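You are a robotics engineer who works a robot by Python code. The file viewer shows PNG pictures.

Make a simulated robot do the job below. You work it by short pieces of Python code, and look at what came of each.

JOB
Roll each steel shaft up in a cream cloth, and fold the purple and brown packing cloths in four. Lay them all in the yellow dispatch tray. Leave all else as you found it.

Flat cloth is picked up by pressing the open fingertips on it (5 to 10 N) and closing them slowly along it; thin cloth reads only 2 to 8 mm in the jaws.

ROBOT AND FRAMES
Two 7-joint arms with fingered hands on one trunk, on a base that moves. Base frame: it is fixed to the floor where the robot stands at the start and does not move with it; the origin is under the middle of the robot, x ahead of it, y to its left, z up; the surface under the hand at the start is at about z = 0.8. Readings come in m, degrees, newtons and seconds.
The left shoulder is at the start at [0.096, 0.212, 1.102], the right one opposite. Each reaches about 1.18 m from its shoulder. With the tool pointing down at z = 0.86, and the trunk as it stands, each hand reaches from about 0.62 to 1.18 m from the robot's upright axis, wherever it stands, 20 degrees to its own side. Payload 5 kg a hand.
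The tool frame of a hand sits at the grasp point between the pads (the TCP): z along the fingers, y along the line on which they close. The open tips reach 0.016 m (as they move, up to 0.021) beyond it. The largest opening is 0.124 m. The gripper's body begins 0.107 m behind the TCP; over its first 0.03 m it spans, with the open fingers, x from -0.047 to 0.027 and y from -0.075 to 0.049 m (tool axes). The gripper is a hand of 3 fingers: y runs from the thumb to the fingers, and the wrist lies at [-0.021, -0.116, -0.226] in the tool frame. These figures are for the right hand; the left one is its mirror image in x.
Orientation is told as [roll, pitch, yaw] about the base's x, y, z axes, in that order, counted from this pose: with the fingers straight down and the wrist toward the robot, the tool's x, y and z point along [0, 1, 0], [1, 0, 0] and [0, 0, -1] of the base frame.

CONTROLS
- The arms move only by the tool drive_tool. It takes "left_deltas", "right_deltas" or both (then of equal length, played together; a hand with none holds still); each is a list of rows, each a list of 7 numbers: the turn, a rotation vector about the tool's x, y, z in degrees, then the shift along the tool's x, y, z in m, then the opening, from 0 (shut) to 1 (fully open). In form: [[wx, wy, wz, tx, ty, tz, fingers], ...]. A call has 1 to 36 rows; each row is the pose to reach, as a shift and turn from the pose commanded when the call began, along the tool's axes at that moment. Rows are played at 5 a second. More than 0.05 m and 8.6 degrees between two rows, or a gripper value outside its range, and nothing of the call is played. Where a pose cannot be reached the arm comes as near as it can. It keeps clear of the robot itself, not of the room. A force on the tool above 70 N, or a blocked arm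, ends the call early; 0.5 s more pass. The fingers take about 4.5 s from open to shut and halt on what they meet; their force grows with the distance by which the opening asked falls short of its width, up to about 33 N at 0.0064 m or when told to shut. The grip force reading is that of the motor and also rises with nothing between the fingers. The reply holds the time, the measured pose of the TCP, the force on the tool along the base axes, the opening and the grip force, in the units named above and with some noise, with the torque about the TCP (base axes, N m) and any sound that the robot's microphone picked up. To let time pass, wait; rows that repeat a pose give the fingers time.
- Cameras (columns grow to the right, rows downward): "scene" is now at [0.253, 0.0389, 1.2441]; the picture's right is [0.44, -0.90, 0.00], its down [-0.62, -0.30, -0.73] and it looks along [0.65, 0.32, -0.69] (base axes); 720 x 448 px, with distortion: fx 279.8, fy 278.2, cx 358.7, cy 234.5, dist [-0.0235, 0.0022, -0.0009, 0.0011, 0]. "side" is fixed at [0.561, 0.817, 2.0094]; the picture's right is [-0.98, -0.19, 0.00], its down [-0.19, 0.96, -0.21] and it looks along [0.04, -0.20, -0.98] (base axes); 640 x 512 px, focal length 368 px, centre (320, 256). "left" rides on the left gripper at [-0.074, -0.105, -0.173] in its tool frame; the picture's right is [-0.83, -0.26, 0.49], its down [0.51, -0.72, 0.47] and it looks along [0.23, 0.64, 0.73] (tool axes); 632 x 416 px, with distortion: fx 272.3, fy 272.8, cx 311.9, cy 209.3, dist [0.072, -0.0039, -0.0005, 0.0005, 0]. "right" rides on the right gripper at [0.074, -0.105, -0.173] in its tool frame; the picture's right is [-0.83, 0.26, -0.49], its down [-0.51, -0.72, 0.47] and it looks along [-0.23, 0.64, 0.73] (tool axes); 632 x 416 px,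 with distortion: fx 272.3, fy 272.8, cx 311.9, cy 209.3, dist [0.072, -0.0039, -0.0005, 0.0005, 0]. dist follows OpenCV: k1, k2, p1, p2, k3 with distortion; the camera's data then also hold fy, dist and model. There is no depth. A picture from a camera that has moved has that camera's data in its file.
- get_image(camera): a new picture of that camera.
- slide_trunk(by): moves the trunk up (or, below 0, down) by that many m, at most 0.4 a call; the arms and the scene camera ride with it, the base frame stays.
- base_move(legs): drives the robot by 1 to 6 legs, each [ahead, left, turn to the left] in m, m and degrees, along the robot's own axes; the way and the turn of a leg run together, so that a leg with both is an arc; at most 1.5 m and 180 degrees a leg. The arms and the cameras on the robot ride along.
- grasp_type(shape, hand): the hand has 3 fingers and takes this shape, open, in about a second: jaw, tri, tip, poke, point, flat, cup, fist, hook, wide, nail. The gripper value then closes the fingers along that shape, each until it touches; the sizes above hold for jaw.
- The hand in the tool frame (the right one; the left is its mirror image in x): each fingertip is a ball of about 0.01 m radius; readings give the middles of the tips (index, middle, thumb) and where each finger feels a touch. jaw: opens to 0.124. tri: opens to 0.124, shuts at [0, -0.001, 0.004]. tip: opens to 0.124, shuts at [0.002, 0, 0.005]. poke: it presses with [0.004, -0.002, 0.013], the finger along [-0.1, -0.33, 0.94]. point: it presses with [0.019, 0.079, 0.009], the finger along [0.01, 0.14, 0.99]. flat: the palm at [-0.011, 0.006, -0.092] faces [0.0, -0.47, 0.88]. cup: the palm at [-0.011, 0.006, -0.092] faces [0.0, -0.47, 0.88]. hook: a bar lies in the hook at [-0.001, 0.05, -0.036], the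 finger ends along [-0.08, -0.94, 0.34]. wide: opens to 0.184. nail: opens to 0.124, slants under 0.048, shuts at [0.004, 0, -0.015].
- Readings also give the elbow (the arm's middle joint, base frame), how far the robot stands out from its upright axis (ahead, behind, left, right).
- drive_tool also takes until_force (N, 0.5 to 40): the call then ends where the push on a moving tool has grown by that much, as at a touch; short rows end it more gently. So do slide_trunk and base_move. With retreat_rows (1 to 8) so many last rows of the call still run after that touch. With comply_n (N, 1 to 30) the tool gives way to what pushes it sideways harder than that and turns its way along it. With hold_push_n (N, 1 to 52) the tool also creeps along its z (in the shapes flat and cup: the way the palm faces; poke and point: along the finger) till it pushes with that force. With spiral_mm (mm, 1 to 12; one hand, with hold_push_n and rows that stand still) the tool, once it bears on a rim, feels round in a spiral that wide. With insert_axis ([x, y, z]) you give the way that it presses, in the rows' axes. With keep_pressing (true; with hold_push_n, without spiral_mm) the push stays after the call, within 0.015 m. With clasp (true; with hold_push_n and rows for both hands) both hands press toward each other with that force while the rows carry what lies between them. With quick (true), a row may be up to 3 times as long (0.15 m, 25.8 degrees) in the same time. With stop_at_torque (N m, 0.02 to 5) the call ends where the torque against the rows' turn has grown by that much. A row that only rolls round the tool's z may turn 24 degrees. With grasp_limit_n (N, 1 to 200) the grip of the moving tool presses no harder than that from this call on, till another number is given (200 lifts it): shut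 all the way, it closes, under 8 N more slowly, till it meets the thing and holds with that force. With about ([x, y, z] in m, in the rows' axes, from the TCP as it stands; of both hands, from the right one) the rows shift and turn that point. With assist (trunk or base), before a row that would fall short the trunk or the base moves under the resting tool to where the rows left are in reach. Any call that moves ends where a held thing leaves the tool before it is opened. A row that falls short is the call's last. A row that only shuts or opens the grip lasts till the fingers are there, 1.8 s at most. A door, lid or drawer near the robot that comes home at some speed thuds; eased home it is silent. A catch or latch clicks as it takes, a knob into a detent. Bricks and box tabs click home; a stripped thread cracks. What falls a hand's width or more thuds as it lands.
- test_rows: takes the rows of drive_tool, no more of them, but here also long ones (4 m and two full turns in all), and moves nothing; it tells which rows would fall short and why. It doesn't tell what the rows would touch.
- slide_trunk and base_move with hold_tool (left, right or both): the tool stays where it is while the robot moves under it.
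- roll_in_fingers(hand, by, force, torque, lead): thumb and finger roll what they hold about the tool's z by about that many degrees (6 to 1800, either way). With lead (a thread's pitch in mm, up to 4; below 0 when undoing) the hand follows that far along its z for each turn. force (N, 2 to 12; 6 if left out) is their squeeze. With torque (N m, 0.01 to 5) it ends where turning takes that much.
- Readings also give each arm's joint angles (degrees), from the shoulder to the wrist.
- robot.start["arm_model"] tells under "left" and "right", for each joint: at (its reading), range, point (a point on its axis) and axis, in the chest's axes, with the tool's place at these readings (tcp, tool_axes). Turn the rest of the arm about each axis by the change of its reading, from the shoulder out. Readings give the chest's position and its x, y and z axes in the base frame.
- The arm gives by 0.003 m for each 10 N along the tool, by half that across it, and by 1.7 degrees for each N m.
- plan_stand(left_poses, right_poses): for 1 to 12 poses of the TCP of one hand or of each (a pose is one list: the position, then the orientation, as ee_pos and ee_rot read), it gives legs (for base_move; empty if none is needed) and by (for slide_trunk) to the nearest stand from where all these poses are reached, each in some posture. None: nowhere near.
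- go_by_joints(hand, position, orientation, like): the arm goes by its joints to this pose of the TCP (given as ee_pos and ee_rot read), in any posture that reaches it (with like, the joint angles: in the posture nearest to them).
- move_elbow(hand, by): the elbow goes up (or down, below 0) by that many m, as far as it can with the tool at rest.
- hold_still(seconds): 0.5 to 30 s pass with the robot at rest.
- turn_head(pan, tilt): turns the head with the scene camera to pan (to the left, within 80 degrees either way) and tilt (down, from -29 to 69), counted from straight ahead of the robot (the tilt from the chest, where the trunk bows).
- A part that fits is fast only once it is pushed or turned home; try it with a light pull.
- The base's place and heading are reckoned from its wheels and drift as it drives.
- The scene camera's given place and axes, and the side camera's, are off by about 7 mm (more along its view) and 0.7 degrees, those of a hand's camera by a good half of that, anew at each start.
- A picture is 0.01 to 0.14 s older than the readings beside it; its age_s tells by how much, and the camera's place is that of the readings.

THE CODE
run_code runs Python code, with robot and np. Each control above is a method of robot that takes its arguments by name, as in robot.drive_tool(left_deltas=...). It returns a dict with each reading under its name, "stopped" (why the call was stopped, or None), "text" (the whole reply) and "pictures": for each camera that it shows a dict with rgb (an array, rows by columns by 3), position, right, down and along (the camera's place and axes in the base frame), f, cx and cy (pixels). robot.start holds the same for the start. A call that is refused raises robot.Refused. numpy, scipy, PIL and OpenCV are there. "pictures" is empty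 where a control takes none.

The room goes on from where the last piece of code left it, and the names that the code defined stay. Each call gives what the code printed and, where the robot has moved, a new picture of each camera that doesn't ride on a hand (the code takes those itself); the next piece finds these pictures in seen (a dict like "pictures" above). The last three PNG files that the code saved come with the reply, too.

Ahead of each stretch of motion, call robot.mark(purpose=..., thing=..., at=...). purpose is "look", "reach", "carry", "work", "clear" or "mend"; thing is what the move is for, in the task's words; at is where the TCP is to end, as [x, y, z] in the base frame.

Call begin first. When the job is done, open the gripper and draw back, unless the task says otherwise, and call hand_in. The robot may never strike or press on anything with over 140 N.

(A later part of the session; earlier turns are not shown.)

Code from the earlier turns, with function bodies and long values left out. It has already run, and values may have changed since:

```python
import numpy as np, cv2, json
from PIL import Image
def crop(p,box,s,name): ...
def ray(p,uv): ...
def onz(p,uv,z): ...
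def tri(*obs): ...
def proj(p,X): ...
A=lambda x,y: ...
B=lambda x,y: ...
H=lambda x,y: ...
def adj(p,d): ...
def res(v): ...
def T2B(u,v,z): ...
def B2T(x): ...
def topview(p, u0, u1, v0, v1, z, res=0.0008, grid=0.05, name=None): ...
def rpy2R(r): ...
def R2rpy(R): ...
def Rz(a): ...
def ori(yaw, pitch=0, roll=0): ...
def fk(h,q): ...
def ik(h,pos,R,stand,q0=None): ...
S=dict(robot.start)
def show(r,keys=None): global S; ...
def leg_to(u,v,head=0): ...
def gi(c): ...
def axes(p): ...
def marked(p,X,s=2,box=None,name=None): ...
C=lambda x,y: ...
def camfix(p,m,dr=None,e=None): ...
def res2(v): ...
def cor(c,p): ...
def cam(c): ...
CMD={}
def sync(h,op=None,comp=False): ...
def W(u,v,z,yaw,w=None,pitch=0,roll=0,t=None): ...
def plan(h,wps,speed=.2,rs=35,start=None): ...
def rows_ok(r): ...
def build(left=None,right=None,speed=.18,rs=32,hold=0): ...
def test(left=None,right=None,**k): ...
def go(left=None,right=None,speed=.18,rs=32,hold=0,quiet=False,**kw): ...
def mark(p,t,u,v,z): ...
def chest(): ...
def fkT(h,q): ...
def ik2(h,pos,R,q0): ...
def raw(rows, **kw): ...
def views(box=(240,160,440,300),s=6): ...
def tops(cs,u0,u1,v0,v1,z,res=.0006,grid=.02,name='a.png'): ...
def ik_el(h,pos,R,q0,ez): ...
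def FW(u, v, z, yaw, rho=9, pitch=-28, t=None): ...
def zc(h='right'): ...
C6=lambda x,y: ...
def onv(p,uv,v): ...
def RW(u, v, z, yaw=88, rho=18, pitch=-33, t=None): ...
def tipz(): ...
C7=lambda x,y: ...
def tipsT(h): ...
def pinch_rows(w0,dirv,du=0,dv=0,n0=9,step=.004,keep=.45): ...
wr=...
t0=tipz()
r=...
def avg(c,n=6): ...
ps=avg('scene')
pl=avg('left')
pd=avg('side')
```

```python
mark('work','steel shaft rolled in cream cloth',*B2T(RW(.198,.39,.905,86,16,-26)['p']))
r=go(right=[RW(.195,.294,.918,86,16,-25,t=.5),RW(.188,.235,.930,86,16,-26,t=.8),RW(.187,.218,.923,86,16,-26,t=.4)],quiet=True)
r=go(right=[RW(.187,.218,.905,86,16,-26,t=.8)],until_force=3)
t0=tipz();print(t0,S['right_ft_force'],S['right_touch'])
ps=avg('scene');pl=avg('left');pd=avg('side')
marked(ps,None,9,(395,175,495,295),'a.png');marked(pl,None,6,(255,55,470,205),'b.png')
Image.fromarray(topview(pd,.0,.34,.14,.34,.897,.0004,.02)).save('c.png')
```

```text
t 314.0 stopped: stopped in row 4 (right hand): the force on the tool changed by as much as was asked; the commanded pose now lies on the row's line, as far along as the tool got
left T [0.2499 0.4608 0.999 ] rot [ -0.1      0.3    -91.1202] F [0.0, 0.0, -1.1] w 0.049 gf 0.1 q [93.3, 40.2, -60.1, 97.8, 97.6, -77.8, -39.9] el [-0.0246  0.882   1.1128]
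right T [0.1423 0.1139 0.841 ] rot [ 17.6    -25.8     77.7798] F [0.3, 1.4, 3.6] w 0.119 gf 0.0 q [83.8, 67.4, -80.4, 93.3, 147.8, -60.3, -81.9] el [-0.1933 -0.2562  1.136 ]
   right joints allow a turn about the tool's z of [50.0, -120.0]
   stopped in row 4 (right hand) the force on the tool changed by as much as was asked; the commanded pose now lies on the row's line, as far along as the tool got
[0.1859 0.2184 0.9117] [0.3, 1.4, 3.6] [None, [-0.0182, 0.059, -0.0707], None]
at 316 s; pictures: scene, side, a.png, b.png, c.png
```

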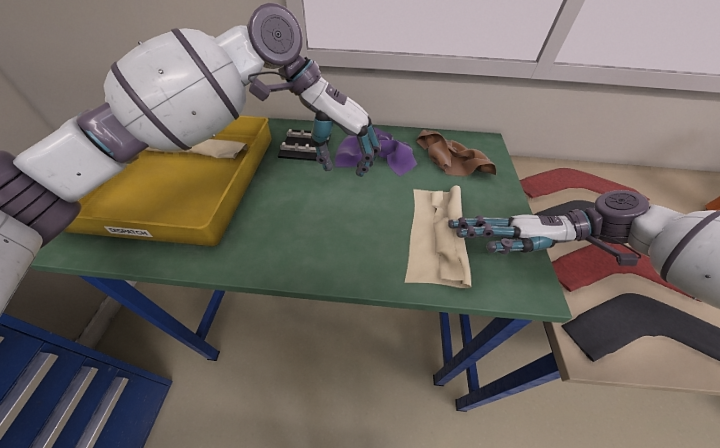

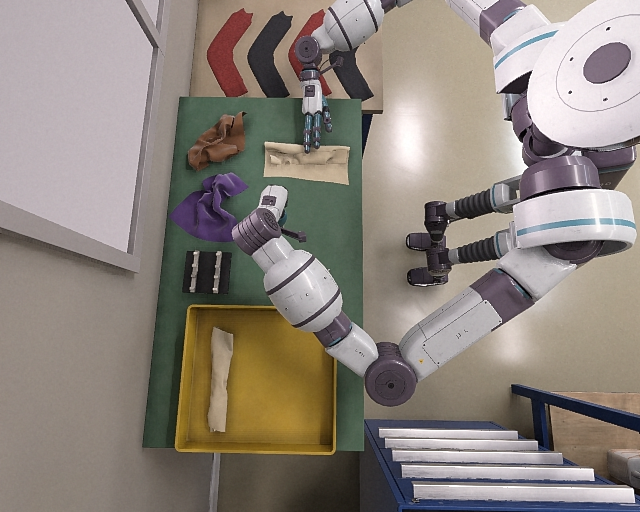

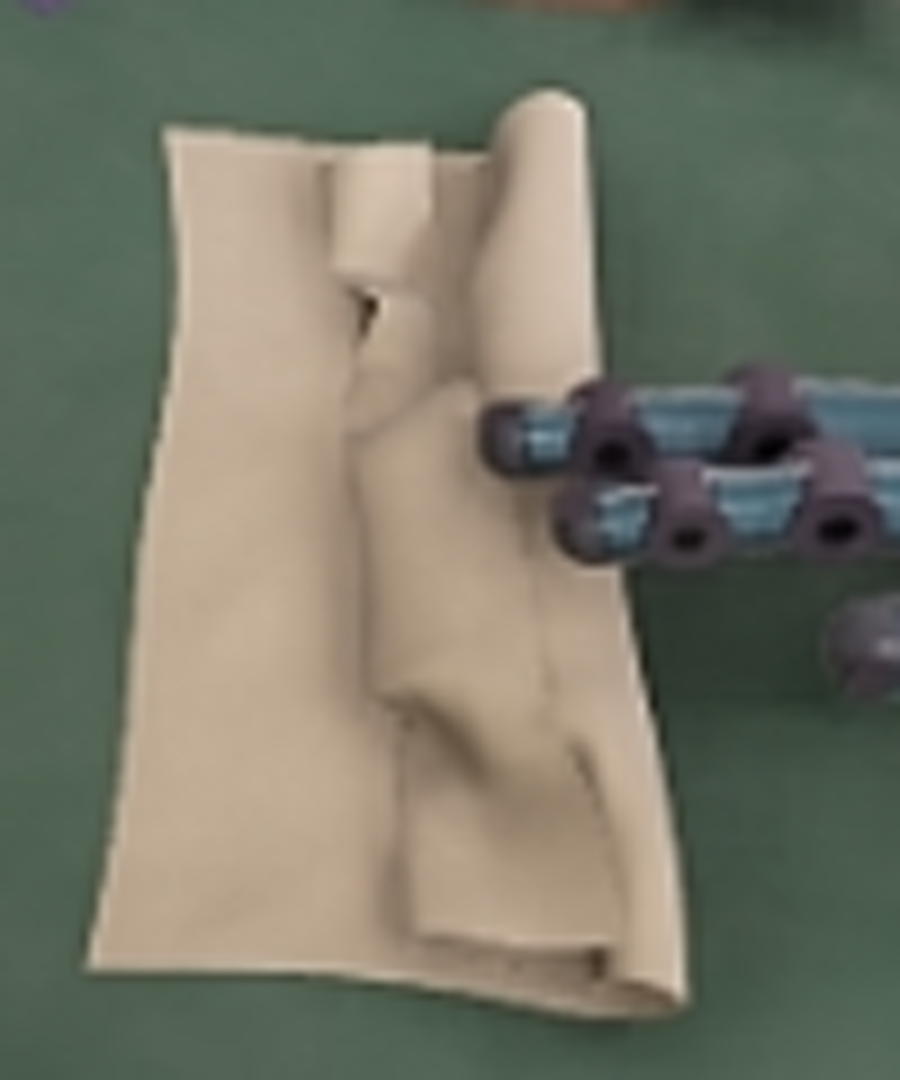

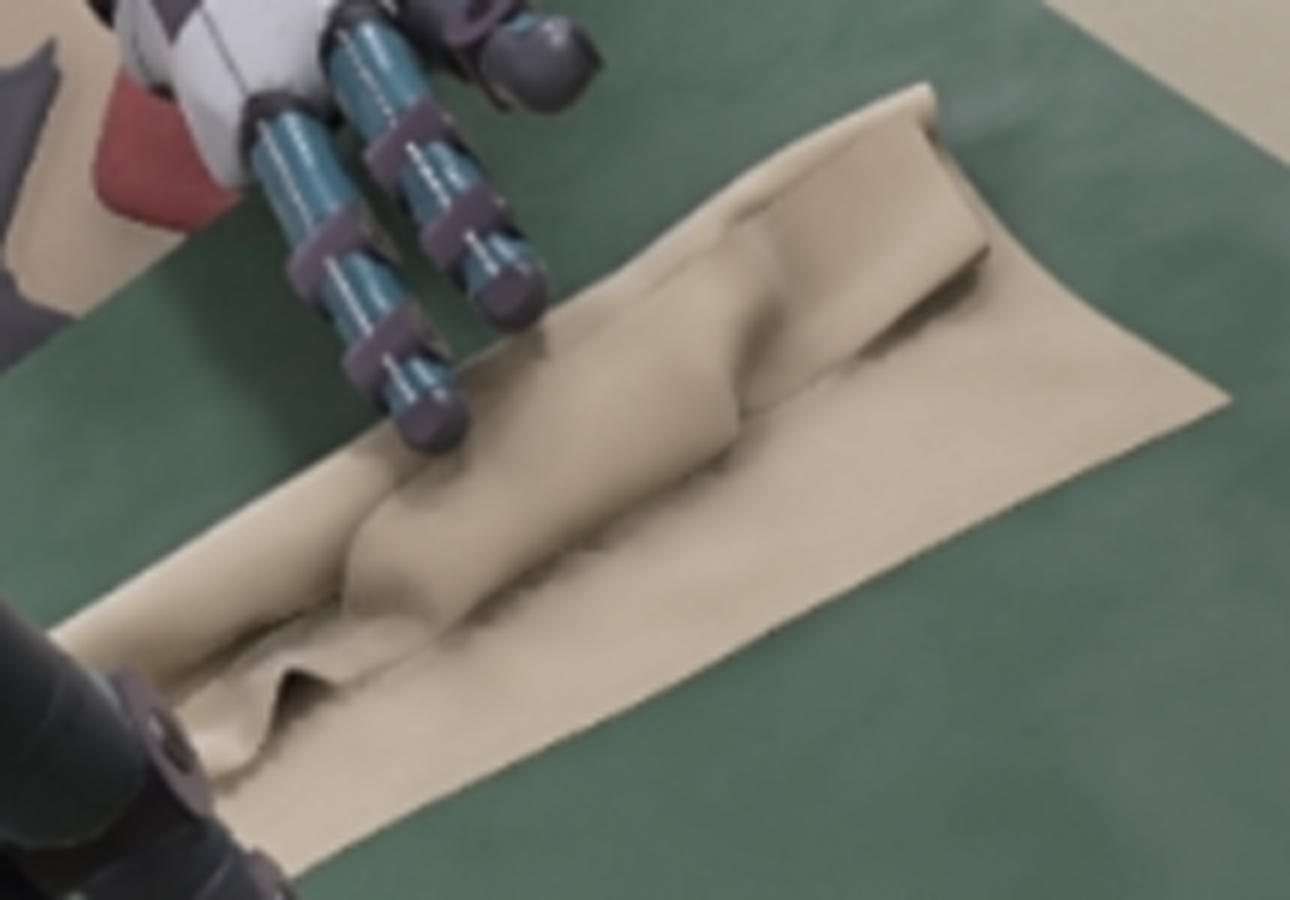

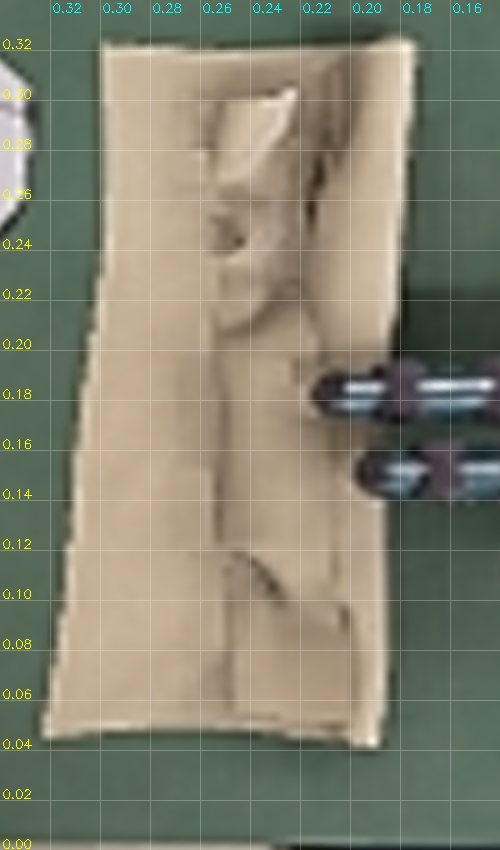

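```python
mark('mend','steel shaft rolled in cream cloth',*B2T(RW(.183,.182,.912,86,16,-26)['p']))
r=go(right=[RW(.186,.222,.922,86,16,-26,t=.4),RW(.188,.248,.920,86,16,-26,t=.5)],quiet=True)
r=go(right=[RW(.188,.249,.902,86,16,-26,t=.8)],until_force=3,quiet=True)
t0=tipz();print(t0,S['right_ft_force'])
r=go(right=[RW(t0[0],t0[1]-.001,t0[2]-.001,86,16,-26,t=.6),RW(t0[0]-.0045,t0[1]-.068,t0[2]+.002,86,16,-26,t=2.0)],hold_push_n=6)
print(tipsT('right'))
def look3(sb=(395,175,505,295),lb=(255,45,470,205),v0=.12):
    global ps,pl,pd
    ps=avg('scene');pl=avg('left');pd=avg('side')
    a=marked(ps,None,7,sb);c=topview(pd,.0,.34,v0,v0+.22,.897,.34/a.shape[0],.02)[:a.shape[0]]
    Image.fromarray(np.hstack([a[:c.shape[0]],c])).save('a.png');marked(pl,None,6,lb,'b.png');marked(cam('right'),None,3,(100,40,480,300),'c.png')
look3()
```

```text
[0.1888 0.2488 0.9043] [0.5, 1.1, 2.8]
t 322.9 stopped: None
left T [0.2495 0.4609 0.9992] rot [ -0.1      0.3    -91.1202] F [-0.1, -0.1, -1.0] w 0.049 gf 0.1 q [93.3, 40.2, -60.1, 97.8, 97.6, -77.8, -39.9] el [-0.0246  0.882   1.1128]
right T [0.1404 0.0772 0.8381] rot [ 17.4    -26.6     77.7798] F [0.5, 1.9, 7.9] w 0.119 gf 0.1 q [79.9, 68.7, -76.0, 90.2, 148.4, -64.6, -84.6] el [-0.2083 -0.2606  1.132 ]
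   right_touch [None, [-0.0167, 0.1211, -0.023], None]
   right joints allow a turn about the tool's z of [60.0, -120.0]
[[0.1541 0.1669 0.9212]
 [0.1847 0.1792 0.9144]
 [0.1162 0.1125 0.9325]]
at 326 s; pictures: scene, side, a.png, b.png, c.png
```

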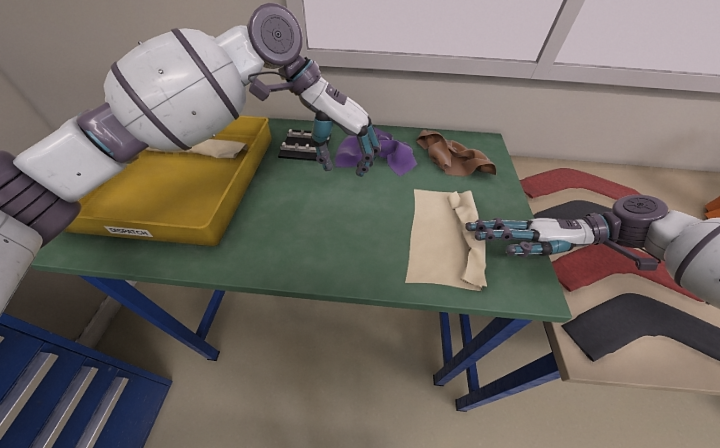

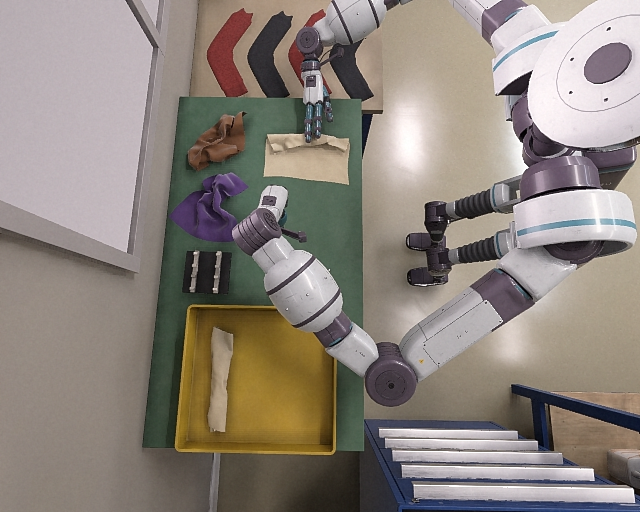

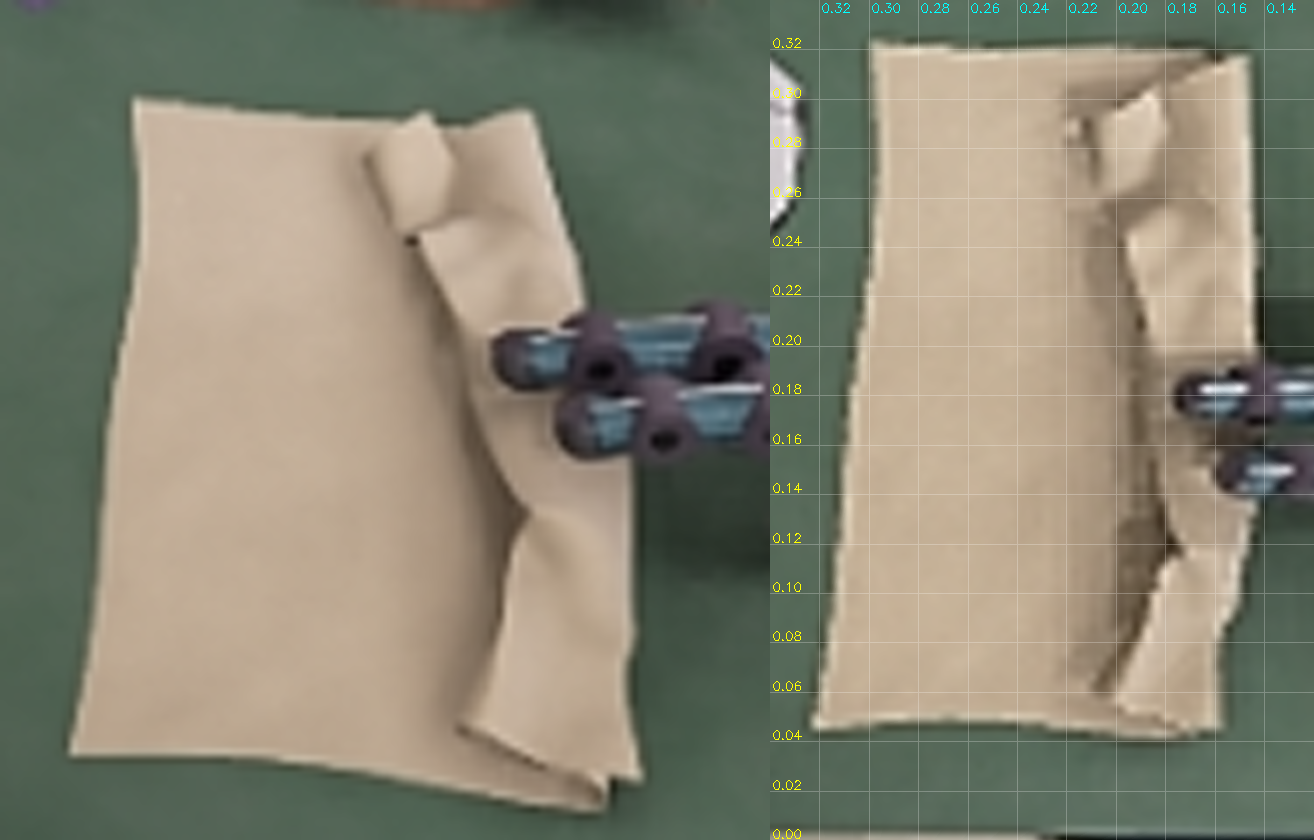

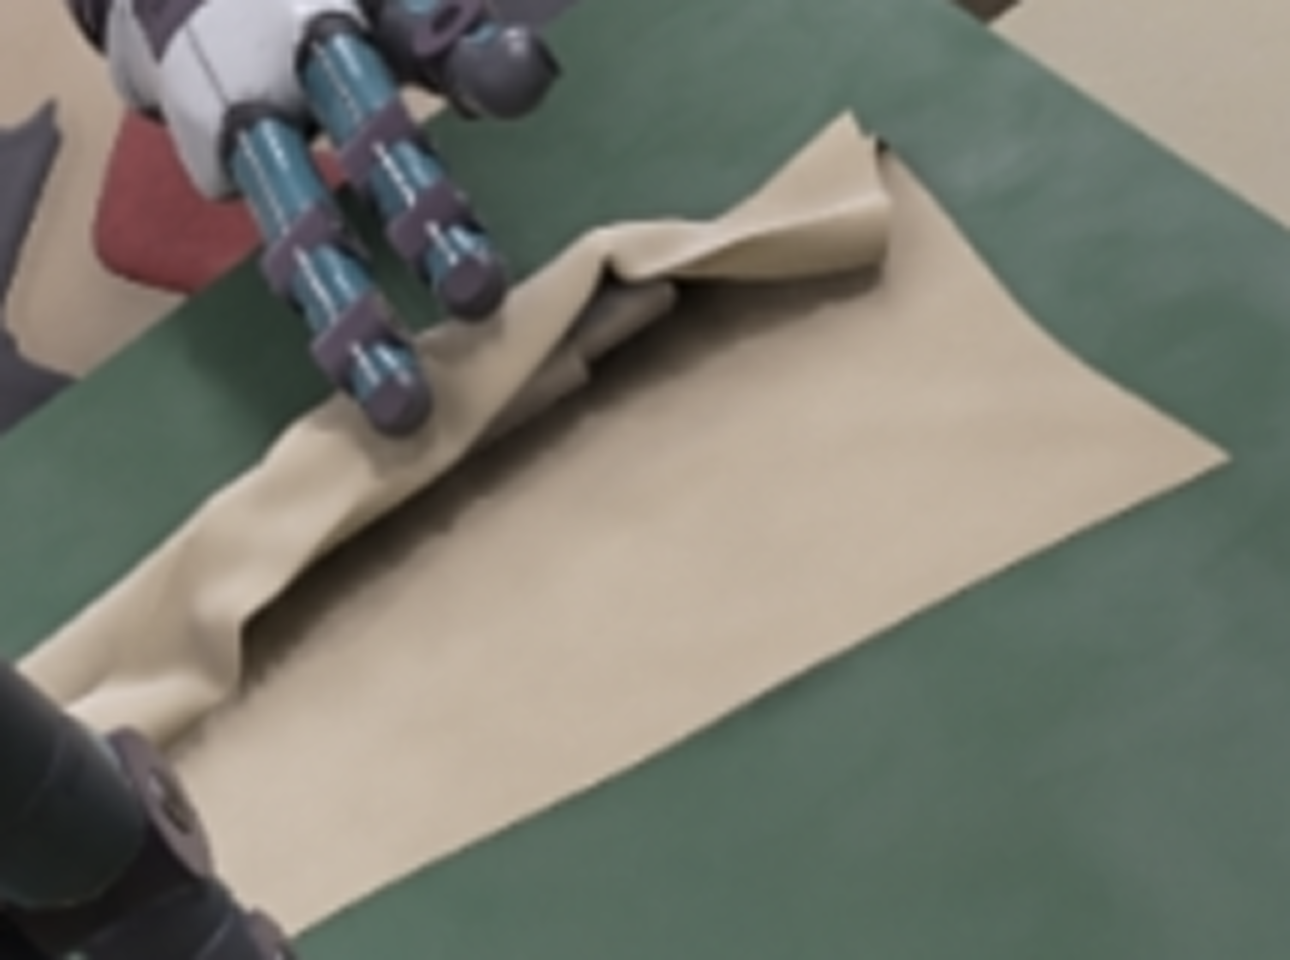

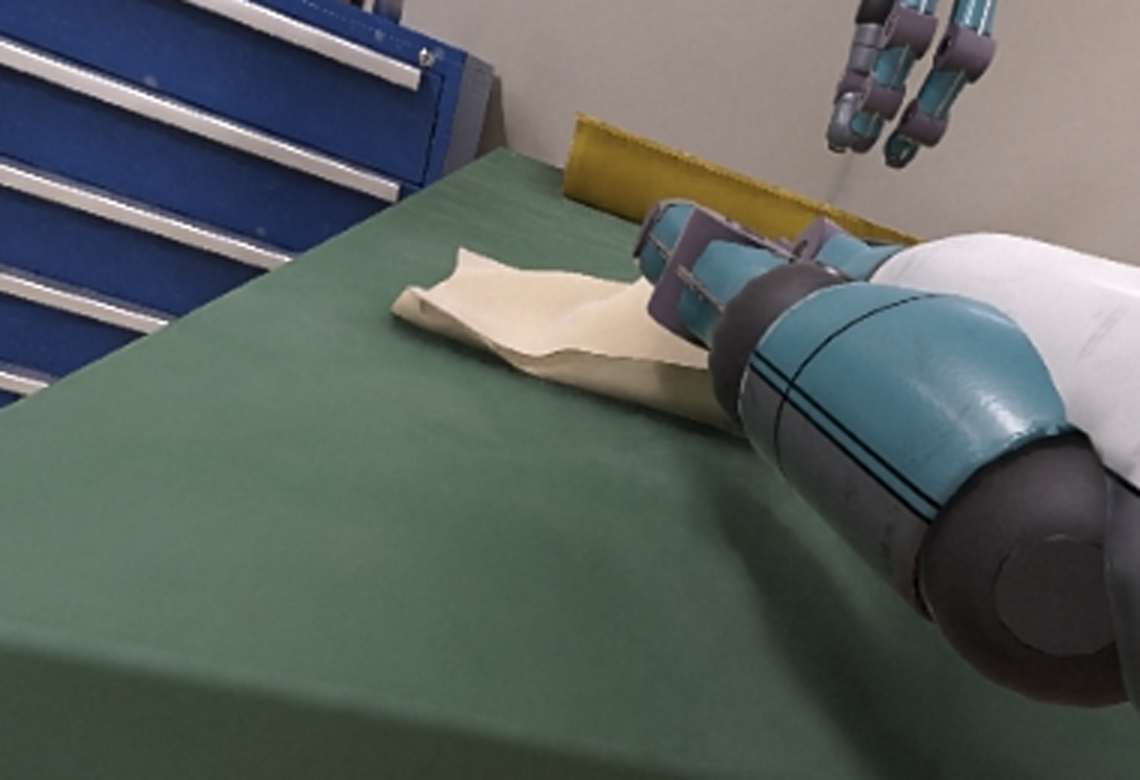

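```python
mark('work','steel shaft rolled in cream cloth',*B2T(RW(.196,.35,.905,86,16,-26)['p']))
t0=tipz();print(t0)
r=go(right=[RW(t0[0]+.0065,t0[1]+.095,t0[2]-.005,86,16,-26,t=3.2)],hold_push_n=9,keep_pressing=True)
print(tipsT('right'))
look3()
```

```text
[0.184  0.1816 0.9075]
t 329.8 stopped: None
left T [0.2495 0.4609 0.9993] rot [ -0.1      0.3    -91.1202] F [0.1, -0.2, -1.1] w 0.049 gf 0.1 q [93.3, 40.2, -60.1, 97.8, 97.6, -77.8, -39.9] el [-0.0246  0.882   1.1128]
right T [0.147  0.1712 0.8309] rot [ 17.3    -26.      77.8798] F [0.6, 1.2, 10.1] w 0.119 gf 0.0 q [79.2, 63.3, -75.0, 95.5, 142.5, -56.2, -77.0] el [-0.1774 -0.2396  1.106 ]
   right_still pressing with 9
   right_touch [None, [-0.0182, 0.0778, -0.0576], None]
   right joints allow a turn about the tool's z of [50.0, -130.0]
[[0.1606 0.2618 0.913 ]
 [0.1912 0.2741 0.9061]
 [0.1228 0.2075 0.9249]]
at 330 s; pictures: scene, side, a.png, b.png, c.png
```

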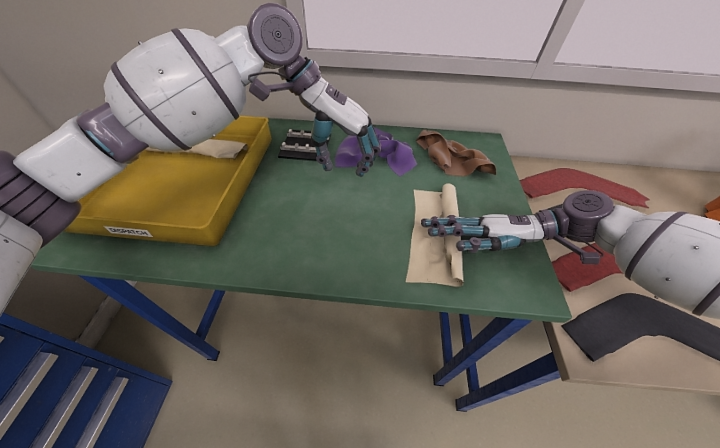

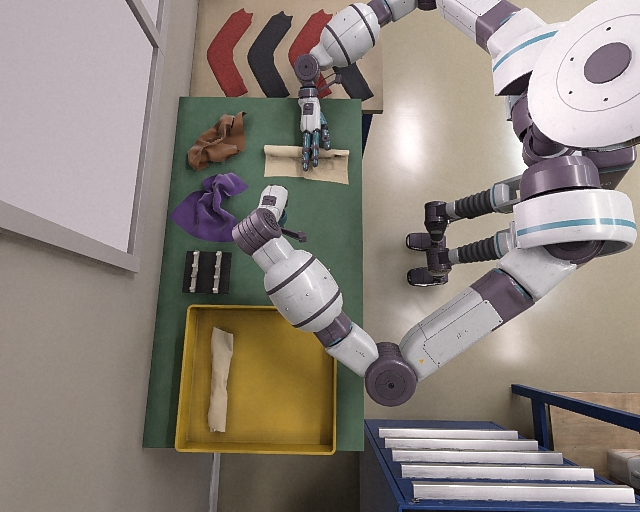

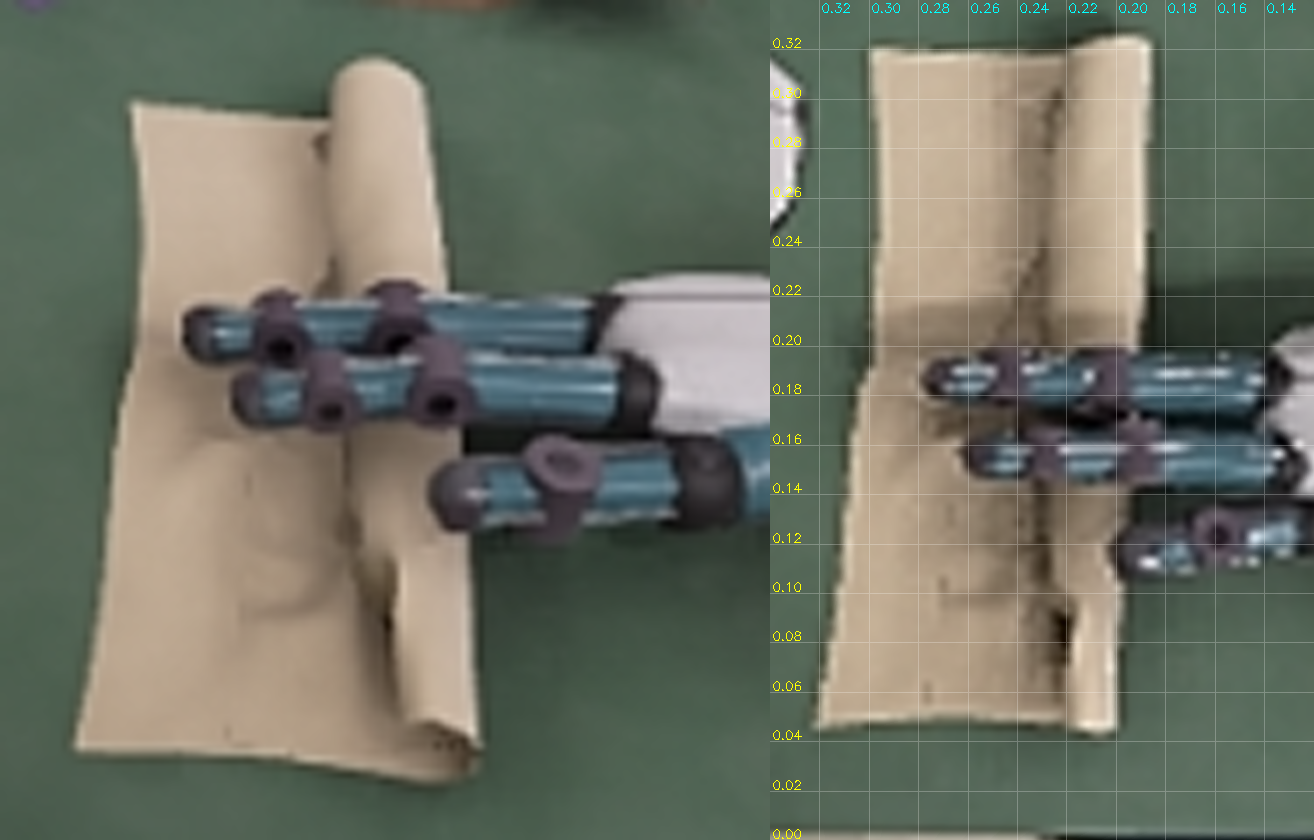

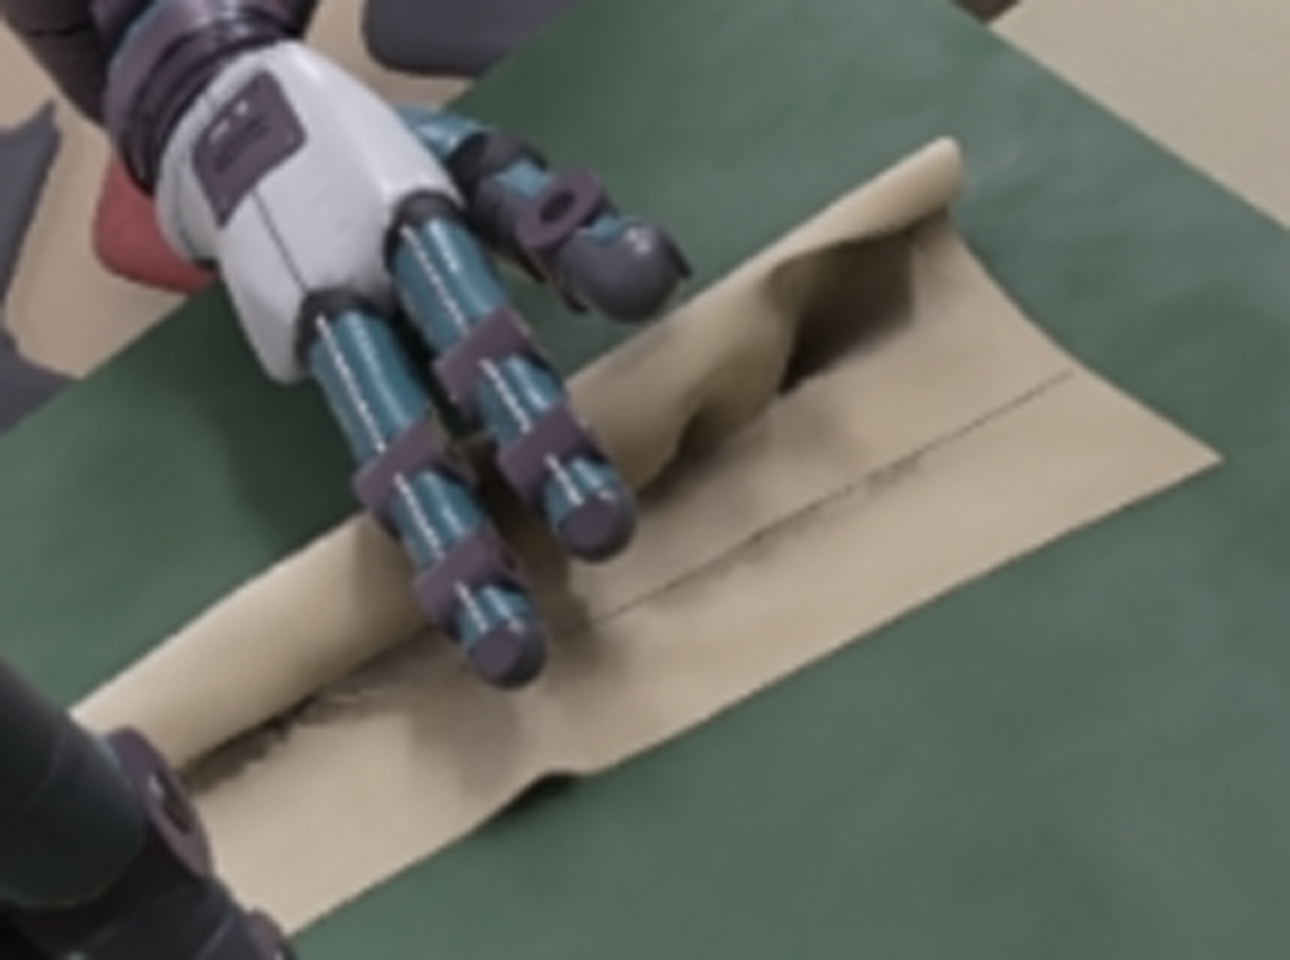

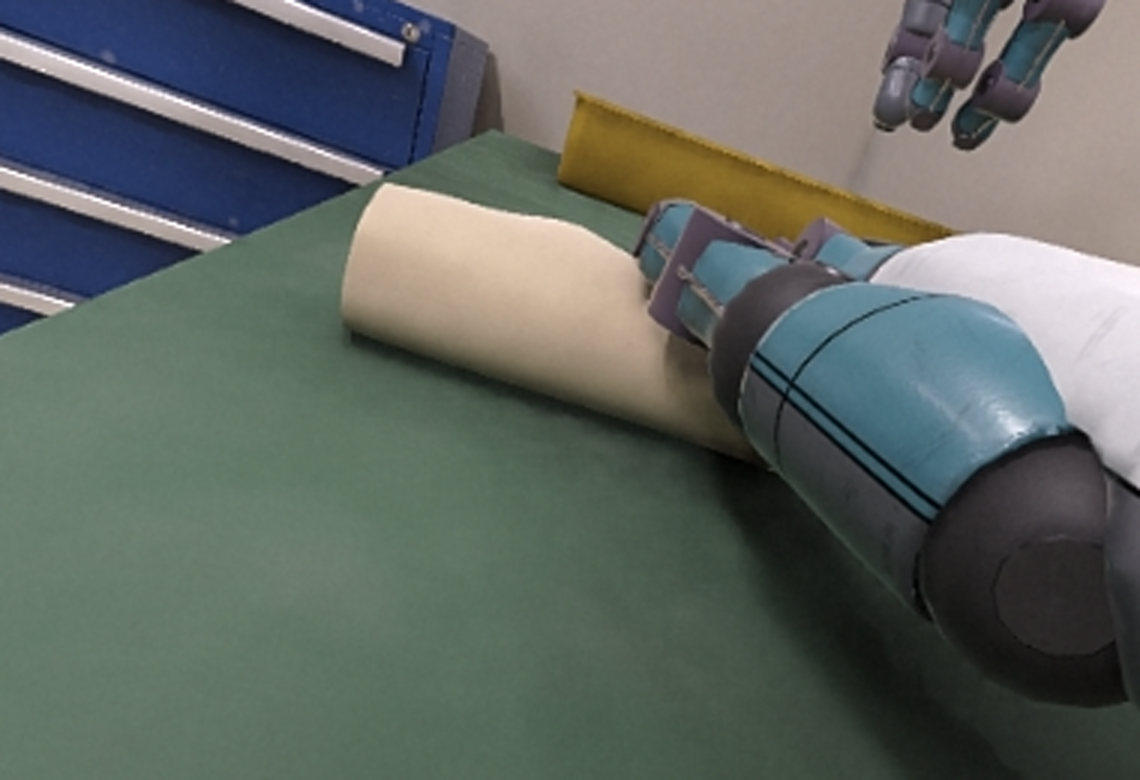

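```python
t0=tipz();print(t0)
r=go(right=[RW(t0[0]+.006,t0[1]+.09,t0[2]-.003,86,16,-27,t=3.0)],hold_push_n=10,keep_pressing=True)
print(tipsT('right'))
look3(sb=(375,175,485,295),v0=.16)
```

```text
[0.1905 0.2757 0.8997]
t 333.4 stopped: None
left T [0.2491 0.4609 0.9998] rot [ -0.1      0.3    -91.1202] F [0.0, -0.2, -1.1] w 0.049 gf 0.0 q [93.3, 40.2, -60.1, 97.8, 97.6, -77.8, -39.9] el [-0.0246  0.882   1.1128]
right T [0.1521 0.2626 0.8257] rot [ 17.6    -26.1     77.9798] F [-2.2, -0.4, 10.6] w 0.119 gf 0.0 q [79.2, 56.6, -75.1, 98.1, 136.4, -49.6, -69.4] el [-0.141  -0.2076  1.0781]
   right_still pressing with 10
   right joints allow a turn about the tool's z of [40.0, -140.0]
[[0.1657 0.3531 0.908 ]
 [0.197  0.3645 0.8985]
 [0.124  0.298  0.9204]]
at 334 s; pictures: scene, side, a.png, b.png, c.png
```

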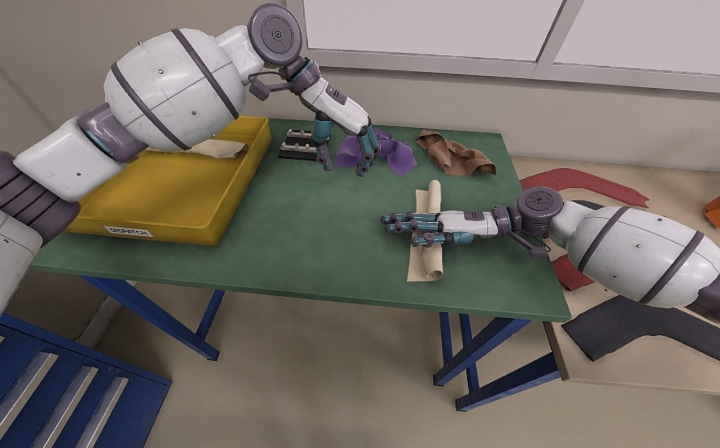

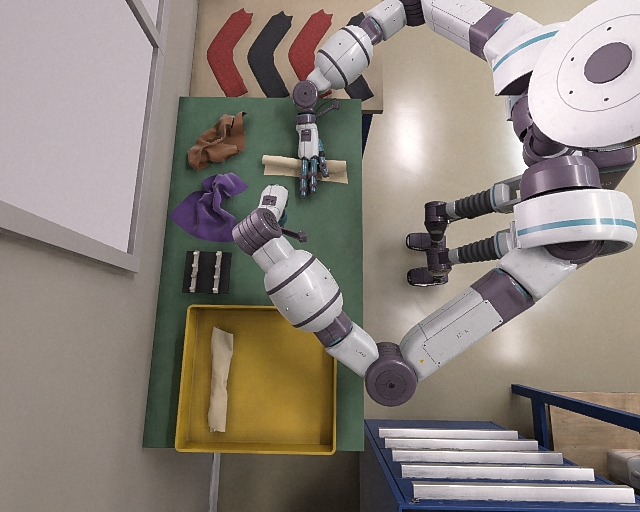

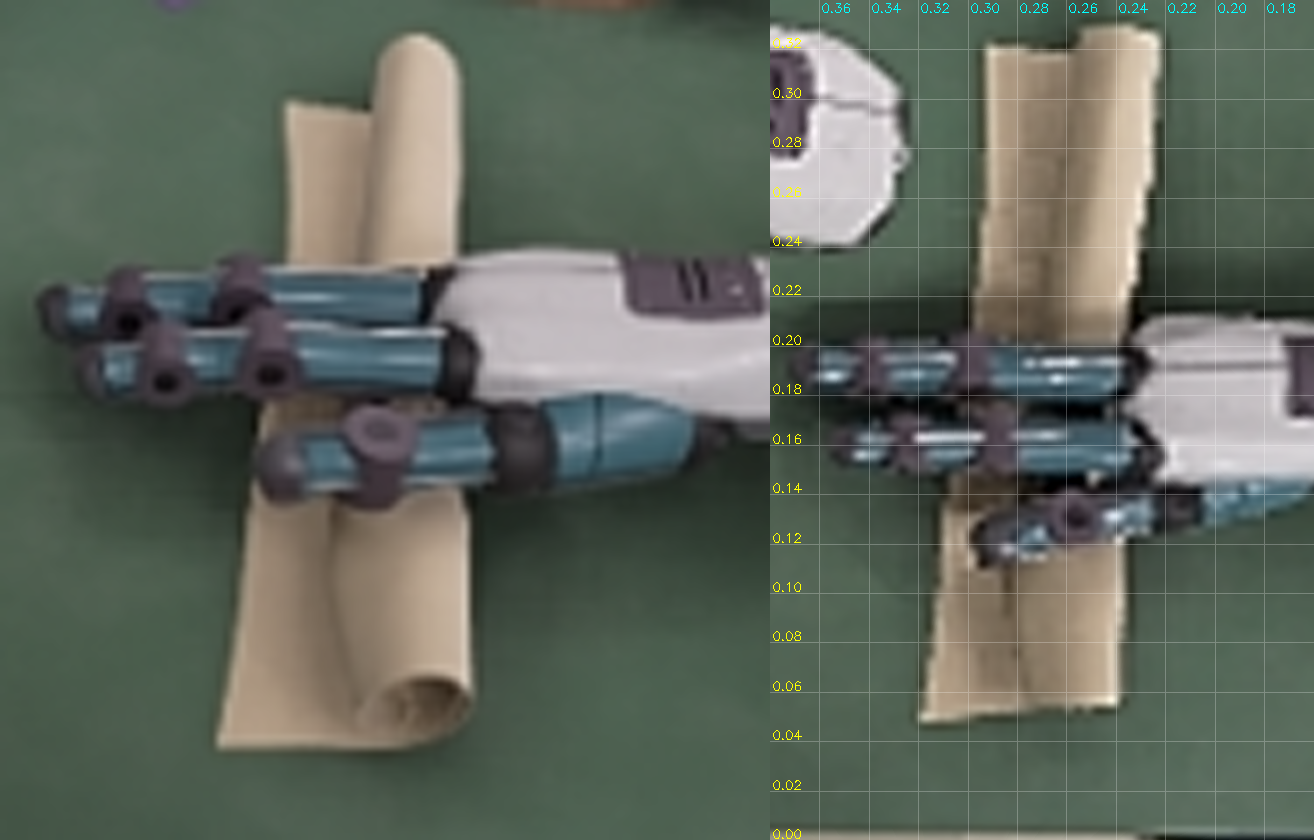

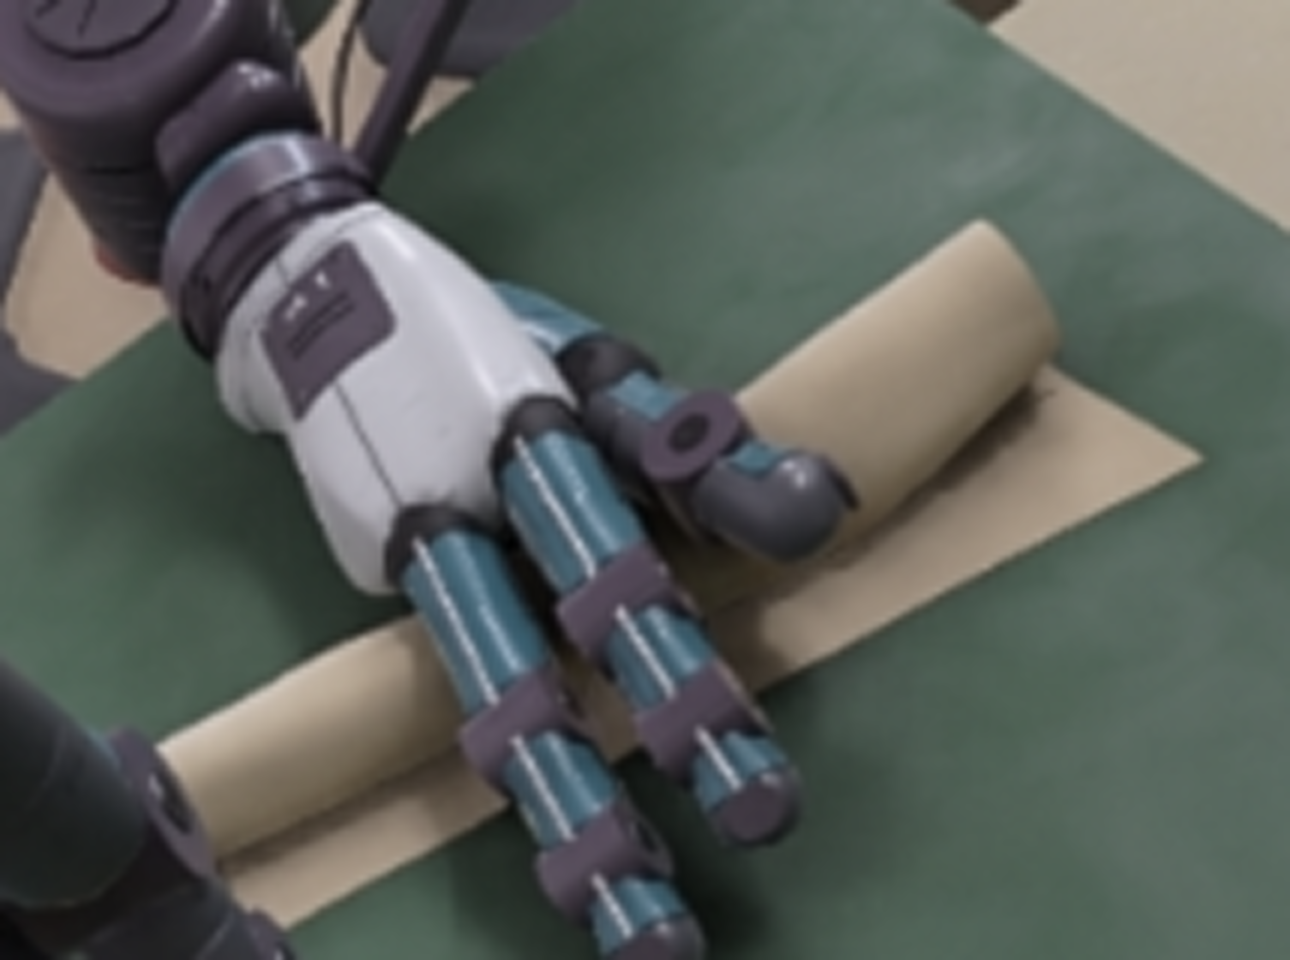

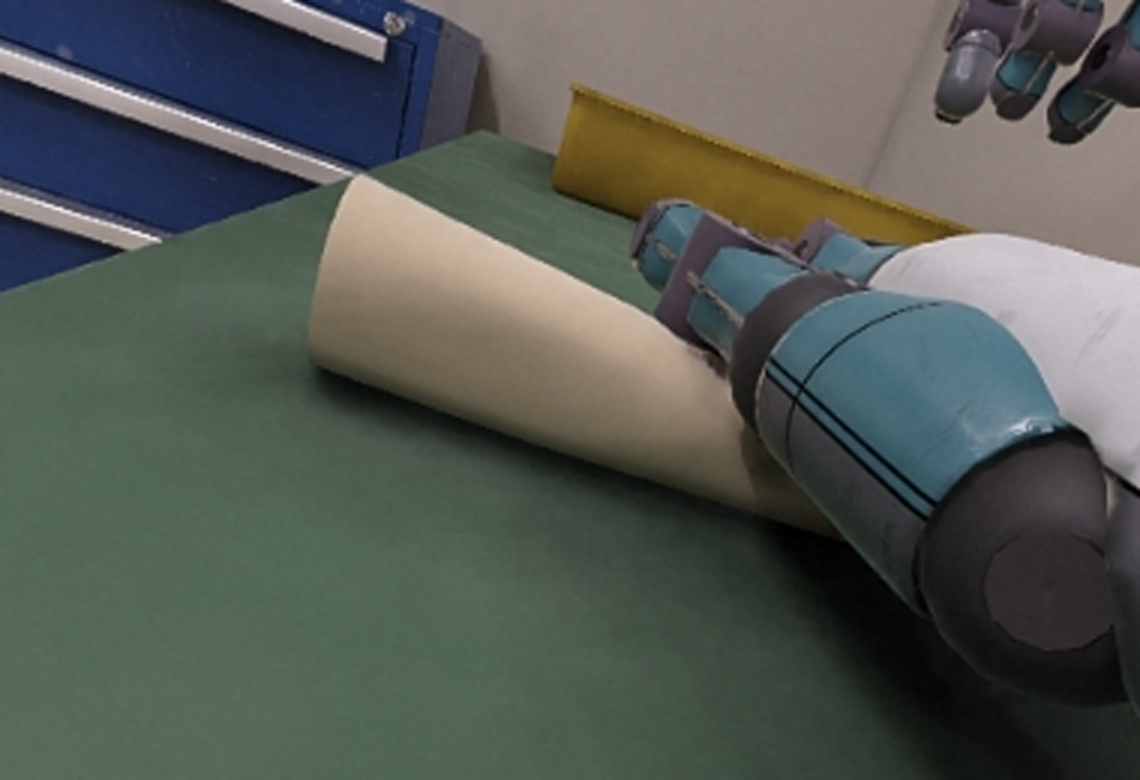

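```python
r=go(right=[RW(.197,.362,.922,86,17,-25,t=.6),RW(.192,.30,.936,86,18,-24,t=.7),RW(.190,.274,.928,86,18,-24,t=.4)],quiet=True)
r=go(right=[RW(.190,.274,.905,86,18,-24,t=.8)],until_force=3)
t0=tipz();print(t0,S['right_ft_force'],S['right_touch'])
look3(sb=(375,175,485,295),v0=.16)
```

```text
t 338.2 stopped: stopped in row 4 (right hand): the force on the tool changed by as much as was asked; the commanded pose now lies on the row's line, as far along as the tool got
left T [0.2499 0.4608 0.9992] rot [ -0.1      0.3    -91.1202] F [0.3, 0.0, -1.1] w 0.049 gf 0.0 q [93.3, 40.2, -60.1, 97.8, 97.6, -77.8, -39.9] el [-0.0246  0.882   1.1128]
right T [0.1448 0.1668 0.8483] rot [ 19.4    -23.4     77.9798] F [0.2, 0.8, 2.3] w 0.0 gf 0.1 q [79.6, 63.4, -72.8, 96.2, 139.1, -59.2, -71.0] el [-0.1762 -0.2397  1.109 ]
   right joints allow a turn about the tool's z of [210.0, -130.0]
   stopped in row 4 (right hand) the force on the tool changed by as much as was asked; the commanded pose now lies on the row's line, as far along as the tool got
[0.1898 0.2739 0.9145] [0.2, 0.8, 2.3] [None, [-0.0182, 0.0778, -0.0576], None]
at 338 s; pictures: scene, side, a.png, b.png, c.png
```

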